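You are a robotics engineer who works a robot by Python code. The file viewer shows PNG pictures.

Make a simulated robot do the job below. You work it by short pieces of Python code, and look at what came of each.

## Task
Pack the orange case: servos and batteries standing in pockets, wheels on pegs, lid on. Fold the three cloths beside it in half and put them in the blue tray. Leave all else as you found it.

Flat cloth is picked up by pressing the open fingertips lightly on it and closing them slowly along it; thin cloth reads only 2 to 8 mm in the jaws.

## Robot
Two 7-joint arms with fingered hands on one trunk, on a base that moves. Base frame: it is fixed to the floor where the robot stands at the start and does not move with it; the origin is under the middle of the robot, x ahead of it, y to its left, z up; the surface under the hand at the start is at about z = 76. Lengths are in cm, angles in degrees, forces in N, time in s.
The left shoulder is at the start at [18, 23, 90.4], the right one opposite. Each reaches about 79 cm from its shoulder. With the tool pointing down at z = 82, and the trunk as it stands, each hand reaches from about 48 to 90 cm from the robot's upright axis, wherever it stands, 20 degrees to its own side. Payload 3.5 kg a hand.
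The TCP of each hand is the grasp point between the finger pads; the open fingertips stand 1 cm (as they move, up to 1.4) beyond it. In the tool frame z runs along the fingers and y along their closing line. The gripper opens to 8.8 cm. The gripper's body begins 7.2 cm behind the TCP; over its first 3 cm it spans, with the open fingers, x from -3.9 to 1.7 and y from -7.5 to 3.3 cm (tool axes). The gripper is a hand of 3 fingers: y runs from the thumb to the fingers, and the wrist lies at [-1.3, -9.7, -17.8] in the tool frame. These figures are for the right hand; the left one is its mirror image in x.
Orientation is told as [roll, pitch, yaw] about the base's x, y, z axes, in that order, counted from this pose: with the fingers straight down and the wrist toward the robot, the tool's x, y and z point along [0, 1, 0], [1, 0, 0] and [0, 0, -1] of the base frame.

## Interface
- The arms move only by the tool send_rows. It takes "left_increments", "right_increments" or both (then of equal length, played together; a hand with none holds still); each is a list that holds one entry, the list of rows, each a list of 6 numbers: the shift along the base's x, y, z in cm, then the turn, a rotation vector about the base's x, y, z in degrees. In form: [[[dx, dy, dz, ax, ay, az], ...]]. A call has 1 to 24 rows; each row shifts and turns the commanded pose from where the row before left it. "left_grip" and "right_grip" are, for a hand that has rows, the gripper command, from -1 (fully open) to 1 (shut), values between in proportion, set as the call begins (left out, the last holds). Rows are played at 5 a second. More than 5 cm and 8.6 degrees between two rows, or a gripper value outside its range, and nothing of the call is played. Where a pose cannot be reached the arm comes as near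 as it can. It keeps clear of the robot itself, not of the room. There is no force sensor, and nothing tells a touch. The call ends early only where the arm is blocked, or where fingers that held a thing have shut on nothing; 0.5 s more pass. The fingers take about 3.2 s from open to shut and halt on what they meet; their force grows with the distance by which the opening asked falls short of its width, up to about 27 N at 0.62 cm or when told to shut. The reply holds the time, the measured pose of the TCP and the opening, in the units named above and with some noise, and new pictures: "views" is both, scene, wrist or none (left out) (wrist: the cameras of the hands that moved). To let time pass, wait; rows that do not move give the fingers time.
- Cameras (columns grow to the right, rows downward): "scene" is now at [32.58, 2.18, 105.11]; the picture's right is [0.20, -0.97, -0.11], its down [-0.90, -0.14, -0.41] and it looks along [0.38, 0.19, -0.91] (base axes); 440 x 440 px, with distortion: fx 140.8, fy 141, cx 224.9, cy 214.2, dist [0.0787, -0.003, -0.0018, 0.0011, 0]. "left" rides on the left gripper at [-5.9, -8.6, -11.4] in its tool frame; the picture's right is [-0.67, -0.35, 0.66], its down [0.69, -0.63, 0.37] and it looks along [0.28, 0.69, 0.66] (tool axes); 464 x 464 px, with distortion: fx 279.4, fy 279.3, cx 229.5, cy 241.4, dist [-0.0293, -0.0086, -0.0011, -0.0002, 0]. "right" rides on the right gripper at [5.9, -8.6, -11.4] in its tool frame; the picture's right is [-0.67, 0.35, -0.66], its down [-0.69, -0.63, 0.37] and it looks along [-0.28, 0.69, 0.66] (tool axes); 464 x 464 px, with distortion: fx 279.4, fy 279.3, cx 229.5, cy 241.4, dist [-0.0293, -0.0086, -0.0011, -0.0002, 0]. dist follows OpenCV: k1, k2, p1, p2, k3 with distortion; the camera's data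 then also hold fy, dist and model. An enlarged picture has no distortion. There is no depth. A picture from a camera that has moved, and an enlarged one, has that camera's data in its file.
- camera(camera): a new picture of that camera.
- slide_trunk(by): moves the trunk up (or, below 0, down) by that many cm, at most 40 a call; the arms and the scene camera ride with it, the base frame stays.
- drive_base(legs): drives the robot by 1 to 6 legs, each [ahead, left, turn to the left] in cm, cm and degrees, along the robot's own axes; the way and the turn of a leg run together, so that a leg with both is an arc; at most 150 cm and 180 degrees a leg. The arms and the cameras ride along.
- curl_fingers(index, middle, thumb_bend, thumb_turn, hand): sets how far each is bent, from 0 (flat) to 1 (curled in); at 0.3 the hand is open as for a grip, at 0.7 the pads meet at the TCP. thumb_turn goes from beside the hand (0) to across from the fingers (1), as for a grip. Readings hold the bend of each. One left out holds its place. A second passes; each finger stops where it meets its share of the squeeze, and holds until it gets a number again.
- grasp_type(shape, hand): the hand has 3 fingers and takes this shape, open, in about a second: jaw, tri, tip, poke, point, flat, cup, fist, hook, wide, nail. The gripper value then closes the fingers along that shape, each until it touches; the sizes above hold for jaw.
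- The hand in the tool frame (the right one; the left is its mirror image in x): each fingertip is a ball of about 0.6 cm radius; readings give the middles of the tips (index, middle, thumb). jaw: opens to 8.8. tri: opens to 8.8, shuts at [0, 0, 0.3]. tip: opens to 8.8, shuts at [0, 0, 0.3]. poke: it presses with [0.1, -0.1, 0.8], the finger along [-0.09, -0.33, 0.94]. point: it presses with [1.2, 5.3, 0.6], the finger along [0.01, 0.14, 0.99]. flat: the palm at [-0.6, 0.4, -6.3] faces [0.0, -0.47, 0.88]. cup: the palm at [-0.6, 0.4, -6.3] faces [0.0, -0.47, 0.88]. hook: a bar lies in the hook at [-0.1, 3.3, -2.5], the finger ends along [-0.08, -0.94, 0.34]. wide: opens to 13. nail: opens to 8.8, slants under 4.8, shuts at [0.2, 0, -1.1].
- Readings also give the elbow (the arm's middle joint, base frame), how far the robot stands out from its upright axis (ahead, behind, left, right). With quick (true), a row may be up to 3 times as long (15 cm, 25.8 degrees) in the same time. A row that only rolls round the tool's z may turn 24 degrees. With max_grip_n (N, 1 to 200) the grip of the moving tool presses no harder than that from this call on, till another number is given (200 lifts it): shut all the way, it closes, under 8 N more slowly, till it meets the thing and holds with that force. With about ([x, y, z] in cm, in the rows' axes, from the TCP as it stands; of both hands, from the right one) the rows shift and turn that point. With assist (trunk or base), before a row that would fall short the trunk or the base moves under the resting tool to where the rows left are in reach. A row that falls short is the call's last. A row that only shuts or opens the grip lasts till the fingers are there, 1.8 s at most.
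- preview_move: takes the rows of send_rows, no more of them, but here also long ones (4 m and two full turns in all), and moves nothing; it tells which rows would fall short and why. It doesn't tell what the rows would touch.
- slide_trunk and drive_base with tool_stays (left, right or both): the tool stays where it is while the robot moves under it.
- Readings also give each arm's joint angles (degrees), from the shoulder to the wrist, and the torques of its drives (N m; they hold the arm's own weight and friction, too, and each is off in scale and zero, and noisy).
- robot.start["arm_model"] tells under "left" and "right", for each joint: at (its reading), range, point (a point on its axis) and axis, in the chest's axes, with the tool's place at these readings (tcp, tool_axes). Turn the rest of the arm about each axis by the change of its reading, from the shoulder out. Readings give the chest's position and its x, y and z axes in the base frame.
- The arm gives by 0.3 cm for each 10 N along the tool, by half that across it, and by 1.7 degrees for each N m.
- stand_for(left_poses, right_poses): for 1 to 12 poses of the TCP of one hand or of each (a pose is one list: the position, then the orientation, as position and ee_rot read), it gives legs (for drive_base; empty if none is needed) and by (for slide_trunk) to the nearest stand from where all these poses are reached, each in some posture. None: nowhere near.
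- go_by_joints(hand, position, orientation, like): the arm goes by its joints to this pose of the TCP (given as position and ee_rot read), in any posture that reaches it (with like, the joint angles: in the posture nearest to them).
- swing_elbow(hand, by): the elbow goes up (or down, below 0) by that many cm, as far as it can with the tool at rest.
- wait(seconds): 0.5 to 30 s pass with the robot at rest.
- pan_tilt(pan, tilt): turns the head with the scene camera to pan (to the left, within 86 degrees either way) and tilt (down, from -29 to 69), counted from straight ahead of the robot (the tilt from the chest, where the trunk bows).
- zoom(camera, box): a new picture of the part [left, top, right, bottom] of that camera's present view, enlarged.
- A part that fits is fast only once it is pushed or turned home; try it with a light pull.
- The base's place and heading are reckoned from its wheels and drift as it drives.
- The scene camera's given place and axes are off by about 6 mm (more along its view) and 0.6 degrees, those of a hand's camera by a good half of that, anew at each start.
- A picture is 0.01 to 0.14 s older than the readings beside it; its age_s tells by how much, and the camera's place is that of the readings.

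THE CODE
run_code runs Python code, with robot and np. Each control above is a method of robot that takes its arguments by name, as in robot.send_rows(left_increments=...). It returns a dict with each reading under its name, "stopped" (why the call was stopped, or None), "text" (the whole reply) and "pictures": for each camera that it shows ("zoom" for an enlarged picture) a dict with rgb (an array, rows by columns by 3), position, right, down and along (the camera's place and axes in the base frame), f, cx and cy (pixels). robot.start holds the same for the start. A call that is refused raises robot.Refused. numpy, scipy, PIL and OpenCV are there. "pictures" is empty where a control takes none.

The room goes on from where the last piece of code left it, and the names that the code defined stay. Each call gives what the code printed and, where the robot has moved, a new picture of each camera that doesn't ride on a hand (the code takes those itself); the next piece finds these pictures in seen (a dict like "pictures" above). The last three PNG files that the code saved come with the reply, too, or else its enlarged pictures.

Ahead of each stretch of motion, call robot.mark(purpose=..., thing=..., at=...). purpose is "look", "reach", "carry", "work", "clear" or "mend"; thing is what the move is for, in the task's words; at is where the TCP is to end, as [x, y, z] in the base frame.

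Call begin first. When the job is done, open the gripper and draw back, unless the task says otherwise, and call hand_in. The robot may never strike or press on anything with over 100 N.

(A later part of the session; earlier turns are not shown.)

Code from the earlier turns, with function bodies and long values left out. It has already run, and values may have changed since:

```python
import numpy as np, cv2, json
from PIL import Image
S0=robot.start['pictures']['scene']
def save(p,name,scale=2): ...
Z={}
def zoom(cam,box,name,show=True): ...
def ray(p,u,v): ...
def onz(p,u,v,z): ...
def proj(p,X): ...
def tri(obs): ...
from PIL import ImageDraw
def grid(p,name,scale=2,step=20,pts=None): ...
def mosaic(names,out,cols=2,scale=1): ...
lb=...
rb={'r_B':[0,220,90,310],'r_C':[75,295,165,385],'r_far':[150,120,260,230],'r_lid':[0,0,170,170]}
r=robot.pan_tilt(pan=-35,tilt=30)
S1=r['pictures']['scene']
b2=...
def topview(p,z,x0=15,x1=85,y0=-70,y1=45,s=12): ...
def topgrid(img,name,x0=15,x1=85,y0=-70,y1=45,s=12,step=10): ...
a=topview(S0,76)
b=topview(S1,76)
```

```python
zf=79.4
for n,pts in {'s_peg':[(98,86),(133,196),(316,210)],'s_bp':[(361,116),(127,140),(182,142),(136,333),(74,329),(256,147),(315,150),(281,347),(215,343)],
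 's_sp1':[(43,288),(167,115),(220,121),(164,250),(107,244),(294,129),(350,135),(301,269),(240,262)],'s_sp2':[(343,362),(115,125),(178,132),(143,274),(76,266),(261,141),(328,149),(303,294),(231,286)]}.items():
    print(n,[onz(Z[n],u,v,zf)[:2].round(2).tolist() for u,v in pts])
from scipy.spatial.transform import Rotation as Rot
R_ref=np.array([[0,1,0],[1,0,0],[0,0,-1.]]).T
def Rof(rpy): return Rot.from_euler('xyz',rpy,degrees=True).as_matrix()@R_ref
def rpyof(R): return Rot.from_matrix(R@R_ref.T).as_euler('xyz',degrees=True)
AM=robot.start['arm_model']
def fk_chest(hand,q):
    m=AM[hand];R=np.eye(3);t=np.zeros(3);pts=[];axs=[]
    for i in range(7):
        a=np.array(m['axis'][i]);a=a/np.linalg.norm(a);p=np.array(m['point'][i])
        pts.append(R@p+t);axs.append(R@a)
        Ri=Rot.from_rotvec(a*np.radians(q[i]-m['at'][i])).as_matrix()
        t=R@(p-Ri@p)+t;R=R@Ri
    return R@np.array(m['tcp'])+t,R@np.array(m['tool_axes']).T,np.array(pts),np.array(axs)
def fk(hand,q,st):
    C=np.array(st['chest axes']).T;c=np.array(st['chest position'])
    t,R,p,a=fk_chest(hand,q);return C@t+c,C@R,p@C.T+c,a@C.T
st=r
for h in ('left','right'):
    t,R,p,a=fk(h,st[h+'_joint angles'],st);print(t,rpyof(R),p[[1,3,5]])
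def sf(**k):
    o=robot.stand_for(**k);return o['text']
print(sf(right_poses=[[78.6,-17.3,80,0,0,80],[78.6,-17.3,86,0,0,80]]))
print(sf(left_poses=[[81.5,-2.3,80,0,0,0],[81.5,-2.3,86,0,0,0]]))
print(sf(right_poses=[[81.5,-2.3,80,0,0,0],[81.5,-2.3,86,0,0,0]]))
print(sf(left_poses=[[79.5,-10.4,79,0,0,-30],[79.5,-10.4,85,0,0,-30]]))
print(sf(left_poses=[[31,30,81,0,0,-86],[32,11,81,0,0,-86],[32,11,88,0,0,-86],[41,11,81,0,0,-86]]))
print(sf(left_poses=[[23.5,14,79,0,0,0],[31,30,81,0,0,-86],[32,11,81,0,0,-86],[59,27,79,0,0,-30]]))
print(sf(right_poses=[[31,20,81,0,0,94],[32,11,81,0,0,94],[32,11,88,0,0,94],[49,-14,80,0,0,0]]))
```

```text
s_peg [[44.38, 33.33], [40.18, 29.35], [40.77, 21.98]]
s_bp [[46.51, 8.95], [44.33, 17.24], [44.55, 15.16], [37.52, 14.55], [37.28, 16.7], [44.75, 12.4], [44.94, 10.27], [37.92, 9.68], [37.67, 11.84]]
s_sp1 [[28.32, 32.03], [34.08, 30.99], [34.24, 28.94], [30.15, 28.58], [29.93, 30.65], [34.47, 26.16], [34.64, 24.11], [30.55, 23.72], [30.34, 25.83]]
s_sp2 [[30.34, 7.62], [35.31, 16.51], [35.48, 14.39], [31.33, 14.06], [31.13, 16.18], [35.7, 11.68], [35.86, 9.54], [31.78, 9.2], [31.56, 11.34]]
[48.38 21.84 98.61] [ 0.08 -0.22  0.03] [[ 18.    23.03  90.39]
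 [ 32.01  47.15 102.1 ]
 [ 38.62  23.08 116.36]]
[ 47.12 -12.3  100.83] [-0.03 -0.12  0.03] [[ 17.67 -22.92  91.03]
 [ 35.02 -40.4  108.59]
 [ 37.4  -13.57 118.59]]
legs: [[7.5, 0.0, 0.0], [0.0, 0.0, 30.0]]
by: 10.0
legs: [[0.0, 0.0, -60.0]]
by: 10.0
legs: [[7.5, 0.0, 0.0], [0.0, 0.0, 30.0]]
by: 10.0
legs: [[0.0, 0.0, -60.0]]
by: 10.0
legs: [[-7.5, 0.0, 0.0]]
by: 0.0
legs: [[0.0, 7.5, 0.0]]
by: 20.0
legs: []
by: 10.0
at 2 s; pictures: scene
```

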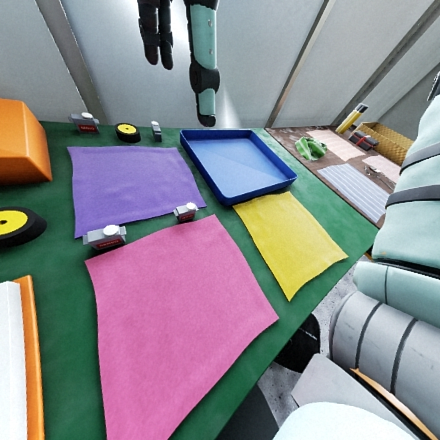

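```python
ST=r
def pose(h,st=None):
    st=st or ST
    return np.array(st[h+'_position'],float),Rof(st[h+'_ee_rot'])
def lin_rows(p0,R0_,p1,R1_,n):
    dp=(np.array(p1)-p0)/n; rv=Rot.from_matrix(R1_@R0_.T).as_rotvec(degrees=True)/n
    return [list(map(float,np.r_[dp,rv]))]*n
def prev(h,*wps,n=8):
    p,R=pose(h);rows=[]
    for w in wps:
        rows+=lin_rows(p,R,w[:3],Rof(w[3:]),n);p=np.array(w[:3],float);R=Rof(w[3:])
    o=robot.preview_move(**{h+'_increments':[rows]})
    return o['text']
for h,w in [('right',[81.5,-2.3,80,0,0,0]),('right',[79.5,-10.4,79,0,0,15]),('right',[78.6,-17.3,80,0,0,80]),('right',[78.6,-17.3,80,-25,0,80]),('right',[78.6,-17.3,80,25,0,80]),('left',[81.5,-2.3,80,0,0,0]),('left',[79.5,-10.4,79,0,0,-30]),('left',[73,18,86,0,0,0]),('left',[32,11,82,0,0,-86]),('left',[31,30,82,0,0,-86])]:
    print(h,w,prev(h,w),'\n')
```

```text
right [81.5, -2.3, 80, 0, 0, 0] every row is in reach
right fingertips at the last pose, as now bent (base frame): [[86.2, -1.8, 79.7], [86.3, -3.2, 79.6], [76.3, -2.3, 79.7]] 

right [79.5, -10.4, 79, 0, 0, 15] every row is in reach
right fingertips at the last pose, as now bent (base frame): [[84.0, -8.7, 78.7], [84.4, -10.1, 78.6], [74.5, -11.8, 78.8]] 

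right [78.6, -17.3, 80, 0, 0, 80] right hand would fall short: row 4, 5, 6, 7, 8 (row 4: joint 7 at its end (1 is at the shoulder); short by 4.2 cm and 9.0 degrees; no clear posture reaches the last pose from here; it does with the base 10.0 cm ahead and 0.0 to the left; it does with the tool turned by [17.0, -25.0, 0.0] degrees about the base axes; with assist the robot looks for a place from which the rows are in reach)
right fingertips at the last pose, as now bent (base frame): [[78.8, -12.4, 79.7], [80.2, -12.6, 79.6], [77.6, -22.3, 79.7]] 

right [78.6, -17.3, 80, -25, 0, 80] right hand would fall short: row 4, 5, 6, 7, 8 (row 4: joint 7 at its end (1 is at the shoulder); short by 0.6 cm and 1.0 degrees; another posture of the arm reaches the last pose; with assist the robot looks for a place from which the rows are in reach)
right fingertips at the last pose, as now bent (base frame): [[78.9, -12.5, 79.5], [80.3, -12.6, 80.0], [77.6, -22.3, 79.8]] 

right [78.6, -17.3, 80, 25, 0, 80] right hand would fall short: row 3, 4, 5, 6, 7, 8 (row 3: joint 7 at its end (1 is at the shoulder); short by 0.6 cm and 1.0 degrees; no clear posture reaches the last pose from here; it does with the base 20.0 cm ahead and 0.0 to the left; with assist the robot looks for a place from which the rows are in reach)
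right fingertips at the last pose, as now bent (base frame): [[78.8, -12.4, 79.9], [80.0, -12.6, 79.2], [77.6, -22.3, 79.8]] 

left [81.5, -2.3, 80, 0, 0, 0] left hand would fall short: row 8 (row 8: the arm is stretched; short by 0.4 cm and 0.0 degrees; no clear posture reaches the last pose from here; it does with the base 10.0 cm ahead and 0.0 to the left; it does with the tool turned by [0.0, -30.0, 0.0] degrees about the base axes; with assist the robot looks for a place from which the rows are in reach)
left fingertips at the last pose, as now bent (base frame): [[86.3, -2.8, 79.7], [86.4, -1.4, 79.6], [76.4, -2.3, 79.8]] 

left [79.5, -10.4, 79, 0, 0, -30] left hand would fall short: row 8 (row 8: the arm is stretched; short by 2.1 cm and 1.0 degrees; no clear posture reaches the last pose from here; it does with the base 10.0 cm ahead and 0.0 to the left; it does with the tool turned by [8.0, -29.0, 0.0] degrees about the base axes; with assist the robot looks for a place from which the rows are in reach)
left fingertips at the last pose, as now bent (base frame): [[83.4, -13.3, 78.7], [84.2, -12.2, 78.6], [75.1, -7.9, 78.8]] 

left [73, 18, 86, 0, 0, 0] every row is in reach
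left fingertips at the last pose, as now bent (base frame): [[77.8, 17.5, 85.7], [77.9, 18.9, 85.6], [67.9, 18.0, 85.8]] 

left [32, 11, 82, 0, 0, -86] left hand would fall short: row 5, 6, 7, 8 (row 5: joint 4 at its end (1 is at the shoulder); short by 0.8 cm and 2.0 degrees; the last pose is in reach with the trunk moved by 10.0 cm; with assist the robot looks for a place from which the rows are in reach)
left fingertips at the last pose, as now bent (base frame): [[31.7, 6.1, 81.7], [33.1, 6.1, 81.6], [31.5, 16.0, 81.8]] 

left [31, 30, 82, 0, 0, -86] left hand would fall short: row 7, 8 (row 7: joint 1, 4, 5 at its end (1 is at the shoulder); short by 1.4 cm and 4.0 degrees; another posture of the arm reaches the last pose; with assist the robot looks for a place from which the rows are in reach)
left fingertips at the last pose, as now bent (base frame): [[30.7, 25.0, 81.7], [32.1, 25.0, 81.6], [30.5, 34.9, 81.8]]
at 2 s; pictures: scene
```

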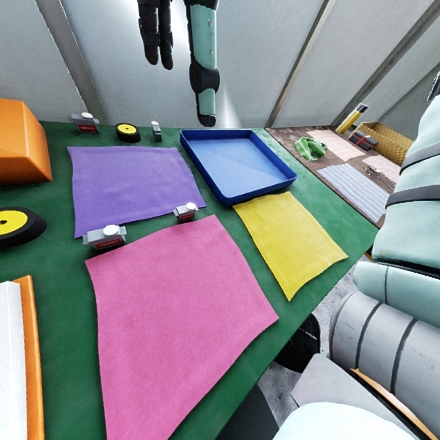

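```python
from scipy.optimize import least_squares
def ik_family(hand,w,st,n=60,seed=0):
    rng=np.random.default_rng(seed);rg=np.array(AM[hand]['range']);P=np.array(w[:3],float);Rt=Rof(w[3:]) if len(w)==6 else w[3]
    sols=[]
    for k in range(n):
        q=rng.uniform(rg[:,0],rg[:,1])
        for it in range(60):
            t,R,p,a=fk(hand,q,st)
            e=np.r_[P-t,15*Rot.from_matrix(Rt@R.T).as_rotvec()]
            if np.linalg.norm(e)<0.05:break
            J=np.r_[np.cross(a,t-p).T,15*a.T]
            dq=J.T@np.linalg.solve(J@J.T+4*np.eye(6),e)
            dq*=min(1,0.5/np.abs(dq).max())
            q=np.clip(q+np.degrees(dq),rg[:,0],rg[:,1])
        else: continue
        sols.append((q,p[3]))
    sols.sort(key=lambda s:(np.sign(s[0][5]),s[1][2]))
    return sols
def showfam(hand,w,st,n=30):
    print(hand,w)
    for q,e in ik_family(hand,w,st,n): print('  ',q.round(0),e.round(0))
import time
t0=time.time()
UP={'chest axes':np.eye(3),'chest position':[0,0,98.0]}
showfam('right',[78.6,-17.3,80,-25,0,80],ST)
showfam('right',[81.5,-2.3,80,0,0,0],ST)
showfam('right',[32,11,81,0,0,94],UP)
showfam('left',[32,11,81,0,0,-86],UP)
print(time.time()-t0)
```

```text
right [78.6, -17.3, 80, -25, 0, 80]
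   [  96.   21.   19.   62.   76. -123.  -34.] [ 47. -25.  80.]
   [  99.   14.   33.   62.   64. -129.  -38.] [ 47. -21.  81.]
   [ 101.   12.   37.   62.   61. -130.  -40.] [ 47. -20.  81.]
   [  95.   37.   -9.   62.   94. -104.  -32.] [ 46. -31.  82.]
   [110.  57. -60.  63. 122. -72. -41.] [ 45. -37.  91.]
   [ 149.   14.  147.   62.  -64.  -82. -106.] [ 45. -15. 103.]
   [ 149.   14.  147.   62.  -64.  -82. -106.] [ 45. -15. 103.]
   [ 148.   51. -143.   62. -164.  -45.  -86.] [ 44. -31. 104.]
   [  94.   32.    1.   62. -164.  111.   76.] [ 47. -29.  81.]
   [  95.   36.   -7.   62. -154.  106.   81.] [ 46. -31.  82.]
   [110.   3.  60.  63. 123. 130.  33.] [ 47. -15.  84.]
   [ 102.   52.  -41.   62. -115.   82.   96.] [ 45. -36.  88.]
   [140.   4. 123.  63.  83.  99.  23.] [ 45. -12.  98.]
   [ 134.   59. -109.   63.  -50.   50.   91.] [ 44. -36. 100.]
   [ 147.   52. -140.   63.  -11.   45.   72.] [ 44. -32. 104.]
right [81.5, -2.3, 80, 0, 0, 0]
   [114.   6.   7.  35.  23. -97.  50.] [ 47. -13.  88.]
   [114.  10.  -7.  35.  37. -97.  55.] [ 47. -15.  88.]
   [117.  -2.  37.  35.  -5. -93.  39.] [ 46. -11.  88.]
   [116.  16. -27.  35.  55. -95.  60.] [ 48. -17.  89.]
   [118.  19. -40.  35.  65. -92.  62.] [ 48. -18.  90.]
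   [140.  -7. 123.  36. -89. -65.  20.] [43. -7. 96.]
   [114.   5.   8.  35. 143.  97. 170.] [ 47. -13.  88.]
   [ 119.   20.  -45.   35. -164.   91. -171.] [ 48. -18.  91.]
   [ 119.   20.  -45.   35. -164.   90. -171.] [ 48. -18.  91.]
   [ 119.   21.  -46.   35. -163.   90. -170.] [ 48. -18.  91.]
   [131.  -9.  91.  35.  79.  77. 161.] [44. -7. 93.]
   [ 124.   24.  -67.   36. -142.   83. -163.] [ 48. -19.  93.]
   [ 126.   25.  -75.   36. -133.   80. -161.] [ 48. -19.  94.]
   [ 134.   25. -101.   36. -105.   70. -156.] [ 47. -18.  97.]
   [144.  -1. 147.  35.  32.  58. 172.] [44. -9. 98.]
right [32, 11, 81, 0, 0, 94]
   [  38.  -19.  -25.  110.  111. -164.   49.] [ 22. -11.  76.]
   [  38.  -19.  -25.  110.  111. -164.   49.] [ 22. -11.  76.]
   [  52.    4.  -39.  111.  101. -120.   35.] [ 30. -20.  80.]
   [ 129.   25. -116.  112.  164.  -11.  -40.] [ 30. -19. 118.]
   [ 133.   23. -120.  112. -164.  -11.  -70.] [ 28. -18. 119.]
   [ 134.   23. -121.  112. -159.  -11.  -74.] [ 28. -18. 119.]
   [  51.    2.  -37.  111. -164.  123.  130.] [ 29. -19.  79.]
   [  60.   12.  -46.  112. -145.  105.  146.] [ 33. -23.  84.]
   [  62.   14.  -48.  112. -141.  100.  150.] [ 33. -24.  85.]
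   [ 130.   25. -117.  112.  -13.   11.  127.] [ 29. -19. 118.]
   [ 134.   23. -121.  112.   21.   11.   95.] [ 28. -17. 120.]
left [32, 11, 81, 0, 0, -86]
   [  30.   19.   -7.  135.  149. -164.   60.] [23. 32. 74.]
   [  30.   19.   -7.  135.  149. -164.   60.] [23. 32. 74.]
   [  32.   31.  -13.  135.  129. -133.   38.] [23. 37. 77.]
   [ 64.  72. -57. 137. 114. -64.   7.] [24. 48. 98.]
   [ 137.   59. -146.  136. -164.  -13.  -94.] [ 23.  36. 121.]
   [ 137.   59. -146.  136. -164.  -13.  -94.] [ 23.  36. 121.]
   [  31.   24.   -9.  135. -164.  149.  106.] [23. 34. 75.]
   [  32.   28.  -11.  135. -155.  139.  115.] [23. 36. 76.]
   [  50.   64.  -40.  136. -110.   80.  148.] [24. 47. 92.]
   [  58.   70.  -51.  137. -103.   69.  151.] [24. 48. 96.]
   [-66. 143.  66. 129. -61.  33. 137.] [ 21.  44. 112.]
   [-56. 146.  55. 129. -48.  27. 129.] [ 20.  42. 114.]
   [ 128.   67. -134.  137.  -45.   17.  130.] [ 23.  41. 117.]
   [ 137.   60. -145.  136.    4.   13.   85.] [ 23.  37. 121.]
1.6328628063201904
at 2 s; pictures: none, as the robot has not moved
```

```python
a,b=Z['s_A2'],Z['l_A']
for n,u,v in [('labTL',(163,309),(248,403)),('labTR',(235,288),(289,311)),('labBR',(251,311),(308,318)),('labBL',(183,334),(268,409)),('topFL',(144,289),(226,411)),('topBL',(133,256),(168,376)),('botFL',(180,343),(268,423)),('botFR',(268,315),(322,309)),
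 ('bat topBR',(314,79),(106,49)),('bat topBL',(165,130),(35,230)),('bat topFL',(173,162),(76,251)),('bat topFR',(320,105),(148,62)),('bat botFR',(351,166),(194,91)),('bat botFL',(212,216),(123,267))]:
    print(n,tri([(a,*u),(b,*v)]))
a,b,c=Z['zlid'],Z['l_lid'],Z['r_lid']
print('lid top NR',tri([(a,359,184),(b,873-464,588-464),(c,711-464,832-464)]))
print('lid bot NR',tri([(a,359,245),(b,902-464,645-464),(c,681-464,891-464)]))
print('lid top FR',tri([(a,389,57),(b,713-464,498-464),(c,887-464,749-464)]))
print('lid top NL',tri([(a,64,177),(b,547-464,898-464)]))
print('handle top R',tri([(a,261,80),(b,648-464,634-464),(c,695-464,609-464)]))
print('handle top L',tri([(a,186,81),(b,581-464,707-464),(c,590-464,498-464)]))
print('pole',tri([(Z['s_D'],660-440,580-440),(Z['t_D'],645-440,580-440)]))
zoom('right',[0,0,100,100],'r_handle',False);zoom('left',[220,130,300,210],'l_handle',False)
mosaic(['zlid','l_handle','r_handle'],'m1.png',3)
```

```text
labTL (array([50.15, 26.28, 79.53]), [0.2, 0.2])
labTR (array([51.54, 23.73, 79.43]), [0.17, 0.17])
labBR (array([51.54, 23.74, 78.03]), [0.2, 0.2])
labBL (array([50.2 , 26.42, 77.86]), [0.22, 0.22])
topFL (array([50.12, 26.55, 80.57]), [0.05, 0.05])
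topBL (array([51.68, 27.54, 80.71]), [0.21, 0.21])
botFL (array([50.05, 26.81, 77.36]), [0.21, 0.21])
botFR (array([51.72, 23.32, 77.53]), [0.15, 0.15])
bat topBR (array([61.71, 23.29, 80.82]), [0.21, 0.21])
bat topBL (array([58.19, 28.93, 80.87]), [0.18, 0.18])
bat topFL (array([56.8 , 28.15, 80.52]), [0.18, 0.18])
bat topFR (array([60.05, 22.35, 80.97]), [0.22, 0.22])
bat botFR (array([60.17, 22.36, 77.59]), [0.18, 0.18])
bat botFL (array([56.92, 28.21, 77.31]), [0.2, 0.2])
lid top NR (array([65.48,  5.48, 82.81]), [0.27, 0.12, 0.17])
lid bot NR (array([65.49,  5.41, 77.56]), [0.12, 0.07, 0.06])
lid top FR (array([81.33,  5.13, 83.15]), [0.24, 0.1, 0.2])
lid top NL (array([65.93, 30.52, 82.65]), [0.22, 0.22])
handle top R (array([73.81, 14.59, 85.23]), [0.17, 0.05, 0.13])
handle top L (array([73.47, 20.72, 85.43]), [0.24, 0.06, 0.18])
pole (array([91.93, -3.57, 76.96]), [0.39, 0.39])
at 2 s; pictures: m1.png
```

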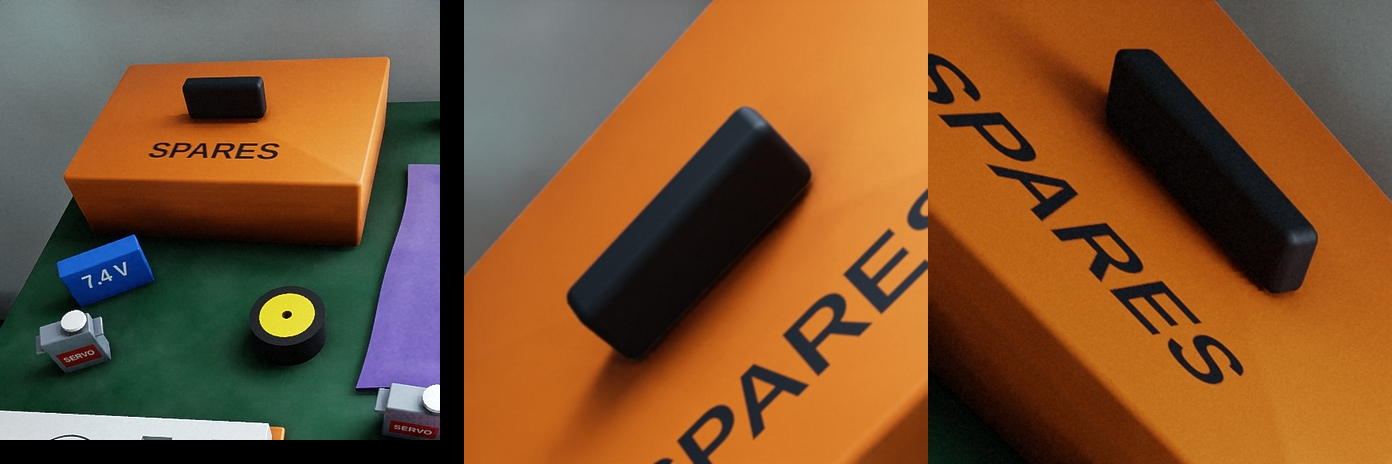

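```python
src=r'''
import numpy as np, cv2
from scipy.optimize import least_squares
from scipy.spatial.transform import Rotation as Rot
from scipy.ndimage import map_coordinates, gaussian_filter
from PIL import Image, ImageDraw
def rz(a):
    a=np.radians(a);c,s=np.cos(a),np.sin(a);return np.array([[c,-s,0],[s,c,0],[0,0,1.]])
def rv(w): return cv2.Rodrigues(np.radians(np.array(w,float)))[0]
FE={'red':(1,-1,0),'yel':(.5,.5,-1),'blue':(-.5,-.5,1),'lum':(.33,.34,.33),'dark':(-.33,-.34,-.33),'org':(1,0,-1),'grey':(.5,-.5,1),'ngreen':(.5,-1,.5),'blk':(-1,0,0),'tyre':(0.3,-1,0.3),'foam':(0,0,1),'line':(.33,.34,.33)}
class Acc:
    def __init__(s): s.X=[];s.T=[];s.O=[];s.v=[];s.f=[];s.w=[]
    def add(s,X,T,O,v,f,w=1):
        n=len(X);s.X.append(X);s.T.append(np.broadcast_to(T,X.shape));s.O.append(np.broadcast_to(O,X.shape));s.v.append(np.broadcast_to(v,(n,)));s.f+=[f]*n;s.w+=[w]*n
    def seg(s,A,B,O,v,f,n=4,m=.15,w=1):
        A=np.array(A,float);B=np.array(B,float);t=np.linspace(m,1-m,n)[:,None]
        s.add(A+(B-A)*t,(B-A)/np.linalg.norm(B-A),np.array(O,float),v,f,w)
    def circ(s,c,r,f,n=20,v=True,w=1,half=None,cam=None):
        a=np.arange(n)*2*np.pi/n;U=np.stack([np.cos(a),np.sin(a),0*a],1);X=np.array(c)+r*U
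        if half is not None: v=v&(half*np.sum(U*(X-cam),1)/np.linalg.norm((X-cam)[:,:2],axis=1)>0.15)
        s.add(X,np.stack([-np.sin(a),np.cos(a),0*a],1),U,v,f,w)
    def rect(s,c,e1,e2,f,v=True,n=(4,3),w=1):
        c=np.array(c,float);e1=np.array(e1,float);e2=np.array(e2,float)
        for g in(1,-1):
            s.seg(c+g*e2-e1,c+g*e2+e1,g*e2,v,f,n[0],w=w);s.seg(c+g*e1-e2,c+g*e1+e2,g*e1,v,f,n[1],m=.25,w=w)
    def box(s,c,h,r,cam,f,n=(4,3,3),w=1,skip=()):
        c=np.array(c,float);h=np.array(h,float)-r;E=np.eye(3)
        for k in range(3):
            i,j=(k+1)%3,(k+2)%3
            for a in(1,-1):
                for b in(1,-1):
                    m=c+a*h[i]*E[i]+b*h[j]*E[j];d=cam-m
                    vis=(a*d[i]>0)!=(b*d[j]>0)
                    u=np.cross(E[k],d);u/=np.linalg.norm(u)
                    if u@(a*E[i]+b*E[j])<0:u=-u
                    bottom=(i==2 and a<0) or (j==2 and b<0)
                    if ('bottom' in skip and bottom) or k in skip: vis=False
                    s.seg(m+r*u-h[k]*E[k],m+r*u+h[k]*E[k],u,vis,f,n[k],m=.2,w=w)
    def out(s): return np.vstack(s.X),np.vstack(s.T),np.vstack(s.O),np.concatenate(s.v),s.f,np.array(s.w,float)
def m_servo(d,cam):
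    L,W,H,hx,hr,hz,ll,lh,lz,fl,fz,fw=d;A=Acc()
    for g in(1,-1): A.rect([0,g*(W/2+.01),lz],[ll/2,0,0],[0,0,lh/2],'red',g*(cam[1]-g*W/2)>0.12*np.linalg.norm(cam),n=(5,3))
    A.circ([hx,0,hz],hr,'lum',16,half=1,cam=cam)
    A.box([0,0,H/2],[L/2,W/2,H/2],.12,cam,'grey',w=.6,skip=('bottom',))
    for g in(1,-1):
        A.seg([g*fl/2,-fw/2,fz],[g*fl/2,fw/2,fz],[g,0,0],g*cam[0]<fl/2,'grey',3,m=.25,w=.4)
    return A.out()
def m_bat(d,cam):
    A=Acc();A.box([0,0,d[2]/2],np.array(d[:3])/2,.13,cam,'blue',n=(6,3,4));return A.out()
def m_wheel(d,cam):
    R,H,hr,rr=d;A=Acc();A.circ([0,0,H],hr,'yel',28);A.circ([0,0,H],rr,'dark',12,w=.6);A.circ([0,0,H],R,'tyre',24,half=1,cam=cam,w=.4);return A.out()
def m_lid(d,cam):
    Lx,Ly,H,hx,hy,hh=d;A=Acc();A.box([0,0,H/2],[Lx/2,Ly/2,H/2],.2,cam,'org',n=(10,14,4),w=.6)
    A.box([0,0,H+hh/2],[hx/2,hy/2,hh/2],.3,cam,'blk',n=(2,6,3),w=.6,skip=('bottom',));return A.out()
def case_feats(d):
    Lx,Ly,xs,ps,ls,ws,xb,lb,wb,yb1,yb2,xp,yp1,yp2,cr,pr,ph=d
    return [(xs,k*ps) for k in(2,1,0,-1,-2)],[(xb,yb1),(xb,yb2)],[(xp,yp1),(xp,yp2)]
def m_case(d,cam):
    Lx,Ly,xs,ps,ls,ws,xb,lb,wb,yb1,yb2,xp,yp1,yp2,cr,pr,ph=d;A=Acc();S,B,G=case_feats(d)
    for x,y in S: A.rect([x,y,0],[ls/2,0,0],[0,ws/2,0],'dark')
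    for x,y in B: A.rect([x,y,0],[lb/2,0,0],[0,wb/2,0],'dark',n=(6,3))
    for x,y in G:
        A.circ([x,y,0],cr,'line',24)
        u=np.cross([0,0,1.],cam-[x,y,0]);u/=np.linalg.norm(u)
        for g in(1,-1): A.seg(np.array([x,y,0.1])+g*pr*u,np.array([x,y,1.4])+g*pr*u,g*u,np.hypot(cam[0]-x,cam[1]-y)>0.25*cam[2],'org',3,w=.8)
    for g in(1,-1):
        A.seg([g*Lx/2,-Ly/2,0],[g*Lx/2,Ly/2,0],[g,0,0],g*cam[0]<Lx/2,'foam',16,m=.05)
        A.seg([-Lx/2,g*Ly/2,0],[Lx/2,g*Ly/2,0],[0,g,0],g*cam[1]<Ly/2,'foam',12,m=.05)
    return A.out()
MOD={'servo':m_servo,'bat':m_bat,'wheel':m_wheel,'lid':m_lid,'case':m_case}
class World:
    def __init__(s): s.P={};s.P0={};s.sig={};s.ob={};s.im={};s.meas={};s.extra=[]
    def par(s,n,v,sig,prior=None):
        s.P[n]=np.array(v,float);s.P0[n]=np.array(v if prior is None else prior,float);s.sig[n]=np.broadcast_to(np.array(sig,float),s.P[n].shape).copy()
    def add_obj(s,n,kind,v,sig,on='zt',frame=None):
        # v: x,y,z,rx,ry,yaw ; z is relative to the table (on='zt') ; frame='tool': pose in the tool frame of the picture
        s.ob[n]=(kind,on,frame);s.par('o_'+n,v,sig)
    def add_img(s,n,p,cam,view,objs,stand='st0',tools=None):
        s.im[n]=dict(p=p,cam=cam,view=view,objs=list(objs),stand=stand,tools=tools)
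        if 'v_'+view not in s.P: s.par('v_'+view,np.zeros(6),[.03]*3+[.06]*3)
    def campose(s,im,P=None):
        P=P or s.P;p=im['p'];R=np.stack([p['right'],p['down'],p['along']],1);c=P['c_'+im['cam']]+P['v_'+im['view']]
        t=np.array(p['position'])+R@c[:3];R=R@rv(c[3:]);b=P[im['stand']];Rb=rz(b[2])
        return Rb@t+[b[0],b[1],0],Rb@R
    def cal(s,p,cam,view=None,stand='st0'):
        if 'v_none' not in s.P: s.par('v_none',np.zeros(6),1e-6)
        t,R=s.campose(dict(p=p,cam=cam,view=view or 'none',stand=stand));q=dict(p);q.update(position=t,right=R[:,0],down=R[:,1],along=R[:,2]);return q
    def objpose(s,o,im=None,P=None):
        P=P or s.P;kind,on,frame=s.ob[o];v=P['o_'+o];R=rv([v[3],v[4],0])@rz(v[5]);t=v[:3].copy()
        if frame is not None:
            tp,tR=im['tools'][frame[0]];b=P[im['stand']];Rb=rz(b[2]);R0=frame[1]
            return Rb@(tp+tR@R0@t)+[b[0],b[1],0],Rb@tR@R0@R
        if on: t[2]+=P[on][0]
        return t,R
    def project(s,im,o,P=None,full=False):
        P=P or s.P;ct,cR=s.campose(im,P);t,R=s.objpose(o,im,P);kind=s.ob[o][0]
        X,T,O,v,f,w=MOD[kind](P['d_'+kind],R.T@(ct-t));M=cR.T@R;off=cR.T@(t-ct);p=im['p']
        def pj(X):
            c=X@M.T+off;z=np.maximum(c[:,2],.5);x=c[:,0]/z;y=c[:,1]/z
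            if p.get('dist') is not None:
                k1,k2,p1,p2,k3=p['dist'];r2=np.minimum(x*x+y*y,6);q=1+k1*r2+k2*r2**2+k3*r2**3
                x,y=x*q+2*p1*x*y+p2*(r2+2*x*x),y*q+p1*(r2+2*y*y)+2*p2*x*y
            return np.stack([x*p['f']+p['cx'],y*p.get('fy',p['f'])+p['cy']],1),c[:,2]
        uv,z=pj(X)
        if not full: return uv
        tt=pj(X+.01*T)[0]-uv;ln=np.linalg.norm(tt,axis=1);tt/=ln[:,None]+1e-12;n=np.stack([-tt[:,1],tt[:,0]],1)
        n*=np.sign(np.sum(n*(pj(X+.01*O)[0]-uv),1))[:,None]
        return uv,tt,n,v&(z>2)&(ln>0.002*p['f']/np.maximum(z,1)),f,w,p['f']/np.maximum(z,1)
    def measure(s,names,win,objs=None,thr=12):
        for n in names:
            im=s.im[n]
            if 'g' not in im: im['g']=gaussian_filter(im['p']['rgb'].astype(np.float32),(.6,.6,0))
            g=im['g'];Hh,Ww=g.shape[:2]
            for o in im['objs']:
                if objs is not None and o not in objs: continue
                uv,tt,nn,v,f,w,sc=s.project(im,o,full=True);idx=[];ms=[]
                for i in np.where(v&(uv[:,0]>4)&(uv[:,1]>4)&(uv[:,0]<Ww-5)&(uv[:,1]<Hh-5))[0]:
                    if im.get('mask') is not None and not im['mask'][int(uv[i,1]),int(uv[i,0])]: continue
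                    k=max(2.5,win*sc[i]);hw=max(1.,(.045 if f[i]=='line' else .025)*sc[i]);hs=int(round(hw*2))
                    ss=np.arange(-int(2*k)-2*hs,int(2*k)+2*hs+1)*.5;ta=np.linspace(-1,1,5)*max(1.5,.08*sc[i])
                    pts=uv[i]+ss[:,None,None]*nn[i]+ta[None,:,None]*tt[i]
                    C=np.stack([map_coordinates(g[:,:,c],[pts[...,1],pts[...,0]],order=1,mode='nearest').mean(1) for c in range(3)],1)
                    F=C@np.array(FE[f[i]]);N=len(F)
                    if f[i]=='line': G=np.minimum(F[:-4*hs],F[4*hs:])-(F[2*hs:-2*hs]+.5*F[hs:-3*hs]+.5*F[3*hs:-hs])/2;G=(F[:-4*hs]+F[4*hs:])/2-(F[2*hs:-2*hs]+.5*F[hs:-3*hs]+.5*F[3*hs:-hs])/2
                    else: G=(F[hs:-3*hs]-F[3*hs:-hs])
                    s2=ss[2*hs:-2*hs];j=int(np.argmax(G*(1-.3*(s2/k)**2)))
                    while 0<j<len(G)-1 and max(G[j-1],G[j+1])>G[j]: j+=1 if G[j+1]>G[j-1] else -1
                    if j==0 or j==len(G)-1 or G[j]<(6 if f[i]=='tyre' else thr): continue
                    a=j;b=j
                    while a>0 and G[a-1]>.6*G[j] and G[a-1]<=G[a]+1:a-=1
                    while b<len(G)-1 and G[b+1]>.6*G[j] and G[b+1]<=G[b]+1:b+=1
                    ww=G[a:b+1]-.6*G[j];sm=(ww*s2[a:b+1]).sum()/ww.sum()
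                    idx.append(i);ms.append(uv[i]+sm*nn[i])
                if len(idx)>=3:
                    idx=np.array(idx);sg=np.hypot(.5,.015*sc[idx])
                    s.meas[(n,o)]=(idx,np.array(ms),nn[idx],w[idx]/sg,sc[idx])
                else: s.meas.pop((n,o),None)
    def res1(s,key,P):
        idx,m,nn,w,sc=s.meas[key];return np.sum((s.project(s.im[key[0]],key[1],P)[idx]-m)*nn,1)*w
    def deps(s,key):
        im=s.im[key[0]];kind,on,fr=s.ob[key[1]];return ['c_'+im['cam'],'v_'+im['view'],im['stand'],'o_'+key[1],'d_'+kind]+([on] if on and fr is None else [])
    def solve(s,free=None,keys=None,iters=4,c=1.5,verbose=False):
        free=[n for n in (free or s.P) if (s.sig[n]>1e-5).any()];off={};k=0
        for n in free: off[n]=k;k+=len(s.P[n])
        keys=[q for q in (keys or s.meas) if any(d in off for d in s.deps(q))]
        for it in range(iters):
            H=np.zeros((k,k));g=np.zeros(k);allr=[]
            def acc(fun,deps,robust):
                r=fun(s.P);cols=[];J=[]
                for d in deps:
                    if d not in off: continue
                    for j in range(len(s.P[d])):
                        if s.sig[d][j]<=1e-5: continue
                        Q=dict(s.P);Q[d]=s.P[d].copy();Q[d][j]+=1e-4;J.append((fun(Q)-r)/1e-4);cols.append(off[d]+j)
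                if not cols: return r
                J=np.array(J).T;w=1/(1+(r/c)**2) if robust else np.ones(len(r))
                H[np.ix_(cols,cols)]+=J.T@(J*w[:,None]);g[cols]+=J.T@(w*r);return r
            for q in keys: allr.append(acc(lambda P:s.res1(q,P),s.deps(q),True))
            for fun,deps in s.extra: acc(fun,deps,False)
            for n in free:
                sl=slice(off[n],off[n]+len(s.P[n]));iw=1/np.maximum(s.sig[n],1e-6)**2
                H[sl,sl]+=np.diag(iw);g[sl]+=iw*(s.P[n]-s.P0[n])
            dx=-np.linalg.solve(H,g)
            for n in free: s.P[n]=s.P[n]+dx[off[n]:off[n]+len(s.P[n])]
        Cv=np.sqrt(np.diag(np.linalg.inv(H)));s.sd={n:Cv[off[n]:off[n]+len(s.P[n])] for n in free}
        r=np.concatenate(allr) if allr else np.zeros(1);return len(r),round(float(np.median(np.abs(r))),2)
    def draw(s,names,out,cols=3,scale=1):
        ims=[]
        for n in names:
            im=s.im[n];I=Image.fromarray(im['p']['rgb']);I=I.resize((I.width*scale,I.height*scale),Image.LANCZOS);d=ImageDraw.Draw(I);d.text((3,3),n,fill=(255,255,0))
            for o in im['objs']:
                uv,tt,nn,v,f,w,sc=s.project(im,o,full=True)
                for i in np.where(v)[0]:
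                    a=(uv[i]+.5-3*tt[i])*scale;b=(uv[i]+.5+3*tt[i])*scale;d.line([*a,*b],fill=(255,0,255))
                if (n,o) in s.meas:
                    for m in s.meas[(n,o)][1]: x,y=(m+.5)*scale;d.ellipse([x-1,y-1,x+1,y+1],fill=(0,255,0))
            ims.append(I)
        w=max(i.width for i in ims);M=Image.new('RGB',(w*min(cols,len(ims)),w*((len(ims)+cols-1)//cols)))
        for k,i in enumerate(ims): M.paste(i,((k%cols)*w,(k//cols)*w))
        M.save(out)
'''
open('wm.py','w').write(src);exec(src)
W=World()
W.par('c_scene',np.zeros(6),[.4,.4,.7,.45,.45,.45]);W.par('c_left',np.zeros(6),[.22,.22,.4,.26,.26,.26]);W.par('c_right',np.zeros(6),[.22,.22,.4,.26,.26,.26])
W.par('st0',np.zeros(3),1e-6);W.par('zt',[77.3],3)
W.par('d_servo',[3.9,1.9,3.5,.95,.9,4.0,2.95,1.5,1.45,5.1,2.75,1.8],.4)
W.par('d_bat',[6.8,1.9,3.5],.5);W.par('d_wheel',[2.6,2.55,1.85,.33],.5);W.par('d_lid',[16.3,25.3,5.5,1.3,6.6,2.7],1)
W.par('d_case',[16.15,24.48,-4.6,4.85,4.15,2.12,3.3,7.05,2.14,-4.87,-9.73,3.5,8.6,1.2,3.0,.25,2.2],[1]*16+[1e-6])
S6=[2,2,1e-6,1e-6,1e-6,10]
W.add_obj('case','case',[37.39,20.48,2.1,0,0,4.8],[2,2,2,1e-6,1e-6,5])
for n,hn,yaw in [('A',(52.13,24.53),-61),('B',(48.75,-1.34),-91),('C',(49.12,-15.16),-91),('D',(81.5,-3.29),-90),('E',(79.58,-17.49),-12)]:
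    c=np.array(hn)-.95*rz(yaw)[:2,0];W.add_obj(n,'servo',[*c,0,0,0,yaw],S6)
W.add_obj('bat1','bat',[59.2,25.7,0,0,0,-60],S6);W.add_obj('bat2','bat',[23.9,13.8,0,0,0,-90],S6)
W.add_obj('W1','wheel',[55.41,9.4,0,0,0,0],[2,2]+[1e-6]*4);W.add_obj('W2','wheel',[79.53,-10.36,0,0,0,0],[2,2]+[1e-6]*4)
W.add_obj('lid','lid',[73.6,17.8,0,0,0,-1],S6)
for n,o in {'s_A2':['A','bat1'],'s_W1':['W1'],'s_B':['B'],'s_C':['C'],'s_D':['D'],'s_E':['E','W2'],'s_bat2':['bat2'],'s_peg':['case'],'s_bp':['case'],'s_sp1':['case'],'s_sp2':['case'],'zlid':['lid']}.items(): W.add_img(n,Z[n],'scene','S0',o)
for n,o in {'t_B':['B'],'t_C':['C'],'t_D':['D'],'t_E':['E','W2']}.items(): W.add_img(n,Z[n],'scene','S1',o)
for n,o in {'l_A':['A','bat1'],'l_W1':['W1'],'l_case':['case'],'l_far':['D','W2'],'l_lid':['lid'],'l_handle':['lid']}.items(): W.add_img(n,Z[n],'left','L0',o)
for n,o in {'r_B':['B'],'r_C':['C'],'r_far':['D','E','W2'],'r_lid':['lid']}.items(): W.add_img(n,Z[n],'right','R0',o)
# first pull the cameras together on hand-picked points
PT={'W1':[('s_W1',219,204),('l_W1',215,227)],'W2':[('s_E',90,198),('l_far',301,113),('r_far',229,264),('t_E',133,201)],'hA':[('s_A2',197,241),('l_A',227,299)],'hB':[('s_B',267,185),('r_B',69,216),('t_B',258,177)],
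'hC':[('s_C',306,217),('r_C',268,241),('t_C',238,182)],'hD':[('s_D',233,151),('r_far',153,98),('l_far',120,226),('t_D',190,153)],'hE':[('s_E',319,140),('r_far',366,363),('t_E',292,162)],
'f1':[('s_peg',98,86),('l_case',23,361)],'f2':[('s_bp',127,140),('l_case',369,151)],'f3':[('s_bp',182,142),('l_case',420,111)],'pFL':[('s_D',77,330),('l_far',148,435),('r_lid',367,400),('t_D',73,337)],'pNR':[('s_C',413,269),('r_C',390,347),('t_C',333,185)]}
def ptres(obs,key):
    def fun(P):
        out=[]
        for n,u,v in obs:
            im=W.im[n];t,R=W.campose(im,P);c=R.T@(P[key]-t);p=im['p'];out+=[(c[0]/c[2]*p['f']+p['cx']-u)/1.5,(c[1]/c[2]*p['f']+p['cy']-v)/1.5]
        return np.array(out)
    return fun,list({'c_'+W.im[n]['cam'] for n,_,_ in obs}|{'v_'+W.im[n]['view'] for n,_,_ in obs})+[key]
for k,obs in PT.items():
    W.par('p_'+k,tri([(Z[n],u,v) for n,u,v in obs])[0],5);W.extra.append(ptres(obs,'p_'+k))
W.extra.append((lambda P:np.r_[P['p_W1'][2]-P['p_W2'][2],[P['p_h'+k][2]-P['p_hA'][2] for k in 'BCDE'],P['p_f1'][2]-P['p_f2'][2],P['p_f1'][2]-P['p_f3'][2]]/.04,[k for k in W.P if k.startswith('p_')]))
W.solve(iters=6)
for k in W.P:
    if k[:2] in('c_','p_'): print(k,W.P[k],W.sd[k])
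print(np.concatenate([f(W.P) for f,_ in W.extra]).round(1))
```

```text
c_scene [ 0.24 -0.07  0.05  0.01 -0.28  0.46] [0.1  0.16 0.2  0.12 0.16 0.13]
c_left [-0.03 -0.02 -0.05 -0.22 -0.1  -0.02] [0.18 0.16 0.22 0.18 0.23 0.16]
c_right [ 0.05  0.13 -0.23  0.05  0.18  0.13] [0.17 0.15 0.18 0.18 0.21 0.17]
p_W1 [55.65  9.38 79.6 ] [0.35 0.17 0.53]
p_W2 [ 80.46 -10.75  79.6 ] [0.69 0.27 0.53]
p_hA [52.29 24.6  81.26] [0.32 0.33 0.5 ]
p_hB [48.66 -1.44 81.26] [0.26 0.14 0.51]
p_hC [ 49.15 -15.37  81.25] [0.27 0.27 0.51]
p_hD [82.36 -3.51 81.26] [0.71 0.22 0.51]
p_hE [ 80.8  -18.17  81.26] [0.7  0.36 0.51]
p_f1 [44.69 33.26 79.57] [0.24 0.45 0.53]
p_f2 [44.42 17.09 79.56] [0.22 0.24 0.53]
p_f3 [44.6  14.97 79.57] [0.22 0.21 0.53]
p_pFL [75.49  2.2  77.78] [0.63 0.19 0.55]
p_pNR [ 49.96 -20.47  77.87] [0.29 0.35 0.57]
[-0.2  0.1  0.  -0.1  0.4  0.1  0.2  0.5  0.1 -0.1 -0.2 -0.2  0.2  0.1 -0.1  0.1  0.2  0.1  0.2  0.2 -0.5  0.2  0.1 -0.2 -0.2  0.1 -0.  -0.1 -0.1 -0.2  0.2
 -0.1  0.4  0.3  0.  -0.1 -0.   0.3  0.4 -0.1 -0.2  0.1  0.2 -0.8  0.3  0.6 -0.3  0.1  0.1 -0.3  0.3  0.5 -0.3 -0.  -0.3  0.1 -0.4 -1.  -0.4 -0.2  0.1  0.5
 -0.3 -0.1 -0.3 -0.   0.8 -0.7 -0.  -0.  -0.1 -0.   0.1  0.1 -0.2]
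at 2 s; pictures: none, as the robot has not moved
```

```python
def cp(n): 
    im=W.im[n];return W.cal(im['p'],im['cam'],im['view'],im['stand'])
W.P['zt'][0]=77.15
for n in 'ABCDE':
    W.P['o_'+n][:2]=W.P['p_h'+n][:2]-.95*rz(W.P['o_'+n][5])[:2,0]
W.P['d_servo'][5]=81.26-77.15;W.P['d_wheel'][1]=79.6-77.15
for n in('W1','W2'): W.P['o_'+n][:2]=W.P['p_'+n][:2]
zf=79.56
cs=np.array([onz(cp(n),u,v,zf) for n,u,v in [('s_peg',98,86),('s_bp',361,116),('s_sp1',43,288),('s_sp2',343,362)]])
c=cs.mean(0);e=(cs[0]-cs[1]+cs[2]-cs[3]);yaw=np.degrees(np.arctan2(-e[0],e[1]));print(c,yaw)
loc=lambda n,u,v:(rz(yaw).T@(onz(cp(n),u,v,zf)-c))[:2]
for n,pts in {'s_peg':[(98,86),(133,196),(316,210),(209,175)],'s_bp':[(361,116),(127,140),(182,142),(136,333),(74,329),(256,147),(315,150),(281,347),(215,343)],
 's_sp1':[(43,288),(167,115),(220,121),(164,250),(107,244)],'s_sp2':[(343,362),(261,141),(328,149),(303,294),(231,286)]}.items():
    print(n,[loc(n,u,v).round(2).tolist() for u,v in pts])
W.P['o_case'][[0,1,2,5]]=[c[0],c[1],zf-77.15,yaw]
b=[onz(cp('s_bat2'),u,v,77.15+3.5) for u,v in [(97,153),(337,226),(314,323),(64,243)]];print(np.array(b))
b=[onz(cp('s_A2'),u,v,77.15+3.5) for u,v in [(314,79),(165,130),(173,162),(320,105)]];print(np.array(b))
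a,b,c_=cp('zlid'),cp('l_lid'),cp('r_lid')
print('lid top NR',tri([(a,359,184),(b,873-464,588-464),(c_,711-464,832-464)]))
print('lid bot NR',tri([(a,359,245),(b,902-464,645-464),(c_,681-464,891-464)]))
print('lid top FR',tri([(a,389,57),(b,713-464,498-464),(c_,887-464,749-464)]))
print('lid top NL',tri([(a,64,177),(b,547-464,898-464)]))
```

```text
[37.55 20.42 79.56] 4.4241929741667
s_peg [[8.06, 12.24], [3.53, 8.59], [3.49, 1.17], [4.56, 5.86]]
s_bp [[8.05, -12.28], [6.61, -3.86], [6.65, -5.95], [-0.36, -5.97], [-0.42, -3.82], [6.61, -8.71], [6.62, -10.84], [-0.38, -10.85], [-0.45, -8.68]]
s_sp1 [[-8.06, 12.3], [-2.4, 10.76], [-2.41, 8.69], [-6.52, 8.67], [-6.57, 10.77]]
s_sp2 [[-8.05, -12.26], [-2.41, -8.68], [-2.43, -10.81], [-6.5, -10.81], [-6.54, -8.67]]
[[24.99 16.99 80.65]
 [24.99 10.36 80.65]
 [23.14 10.29 80.65]
 [23.09 16.99 80.65]]
[[61.91 23.32 80.65]
 [58.55 29.14 80.65]
 [56.79 27.99 80.65]
 [60.4  22.52 80.65]]
lid top NR (array([65.78,  5.43, 82.55]), [0.11, 0.08, 0.11])
lid bot NR (array([65.8 ,  5.38, 77.23]), [0.03, 0.04, 0.06])
lid top FR (array([82.1 ,  5.07, 82.72]), [0.03, 0.01, 0.02])
lid top NL (array([66.42, 30.77, 82.36]), [0.01, 0.01])
at 2 s; pictures: none, as the robot has not moved
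```

```python
W.par('d_case',[16.11,24.54,-4.47,4.865,4.12,2.1,3.11,7.02,2.13,-4.9,-9.77,3.5,8.59,1.17,2.95,.25,2.2],[1]*16+[1e-6])
W.P['o_bat2'][[0,1,5]]=[24.05,13.66,-90];W.P['o_bat1'][[0,1,5]]=[59.4,25.75,-58.5]
W.P['o_lid'][[0,1,5]]=[74.25,17.95,-1.35];W.P['d_lid'][:3]=[16.6,25.6,5.45]
W.extra=W.extra[:-1]
alln=list(W.im)
for win,fr in [(.45,[k for k in W.P if k[:2] in('o_','d_')]),(.3,[k for k in W.P if k[:2] in('o_','d_')]),(.2,None),(.12,None),(.1,None)]:
    W.measure(alln,win);print(W.solve(free=fr,iters=3))
def rep(pref=('c_','o_','d_','zt','st')):
    for k in W.P:
        if k[:2] in pref: print(k,W.P[k],W.sd.get(k,np.zeros(1))[:6])
rep()
W.draw(['s_A2','s_W1','s_B','s_C','s_D','s_E','s_bat2','s_peg','s_bp'],'m1.png')
W.draw(['zlid','l_A','l_W1','l_case','l_far','l_lid','r_C','r_far','r_lid'],'m2.png')
```

```text
(1395, 0.33)
(1385, 0.31)
(1377, 0.17)
(1369, 0.17)
(1365, 0.17)
c_scene [ 0.28 -0.07  0.02  0.08 -0.24  0.49] [0.06 0.13 0.15 0.05 0.08 0.11]
c_left [ 0.03 -0.06 -0.09 -0.18 -0.04 -0.08] [0.14 0.12 0.15 0.1  0.09 0.1 ]
c_right [ 0.03  0.11 -0.33  0.03  0.29  0.08] [0.11 0.12 0.12 0.11 0.09 0.1 ]
st0 [0. 0. 0.] [0.]
zt [77.46] [0.38]
d_servo [3.83 1.94 3.46 0.97 0.9  4.   2.96 1.48 1.43 5.18 2.83 1.8 ] [0.03 0.02 0.04 0.01 0.01 0.04]
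d_bat [6.77 1.92 3.39] [0.06 0.02 0.03]
d_wheel [2.79 2.33 2.04 0.36] [0.03 0.03 0.02 0.01]
d_lid [16.81 25.28  5.45  1.46  6.69  2.46] [0.15 0.22 0.06 0.05 0.06 0.03]
d_case [16.04 24.43 -4.44  4.83  4.07  2.12  3.09  6.97  2.13 -4.83 -9.66  3.48  8.55  1.2   2.83  0.28  2.2 ] [0.14 0.21 0.04 0.04 0.04 0.02]
o_case [37.58 20.21  2.33  0.    0.    4.35] [0.11 0.17 0.03 0.   0.   0.12]
o_A [ 51.77  25.33   0.     0.     0.   -62.82] [0.2  0.22 0.   0.   0.   0.32]
o_B [ 48.67  -0.53   0.     0.     0.   -93.94] [0.17 0.08 0.   0.   0.   0.27]
o_C [ 49.1  -14.39   0.     0.     0.   -91.53] [0.18 0.16 0.   0.   0.   0.23]
o_D [ 82.27  -2.6    0.     0.     0.   -91.42] [0.44 0.14 0.   0.   0.   0.33]
o_E [ 79.75 -18.13   0.     0.     0.    -5.69] [0.42 0.22 0.   0.   0.   0.36]
o_bat1 [ 59.39  25.61   0.     0.     0.   -58.3 ] [0.26 0.22 0.   0.   0.   0.3 ]
o_bat2 [ 24.14  13.58   0.     0.     0.   -90.1 ] [0.11 0.12 0.   0.   0.   0.2 ]
o_W1 [55.54  9.27  0.    0.    0.    0.  ] [0.23 0.11 0.   0.   0.   0.  ]
o_W2 [ 80.26 -10.76   0.     0.     0.     0.  ] [0.43 0.17 0.   0.   0.   0.  ]
o_lid [74.05 17.69  0.    0.    0.   -1.01] [0.38 0.18 0.   0.   0.   0.17]
at 2 s; pictures: m1.png, m2.png
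```

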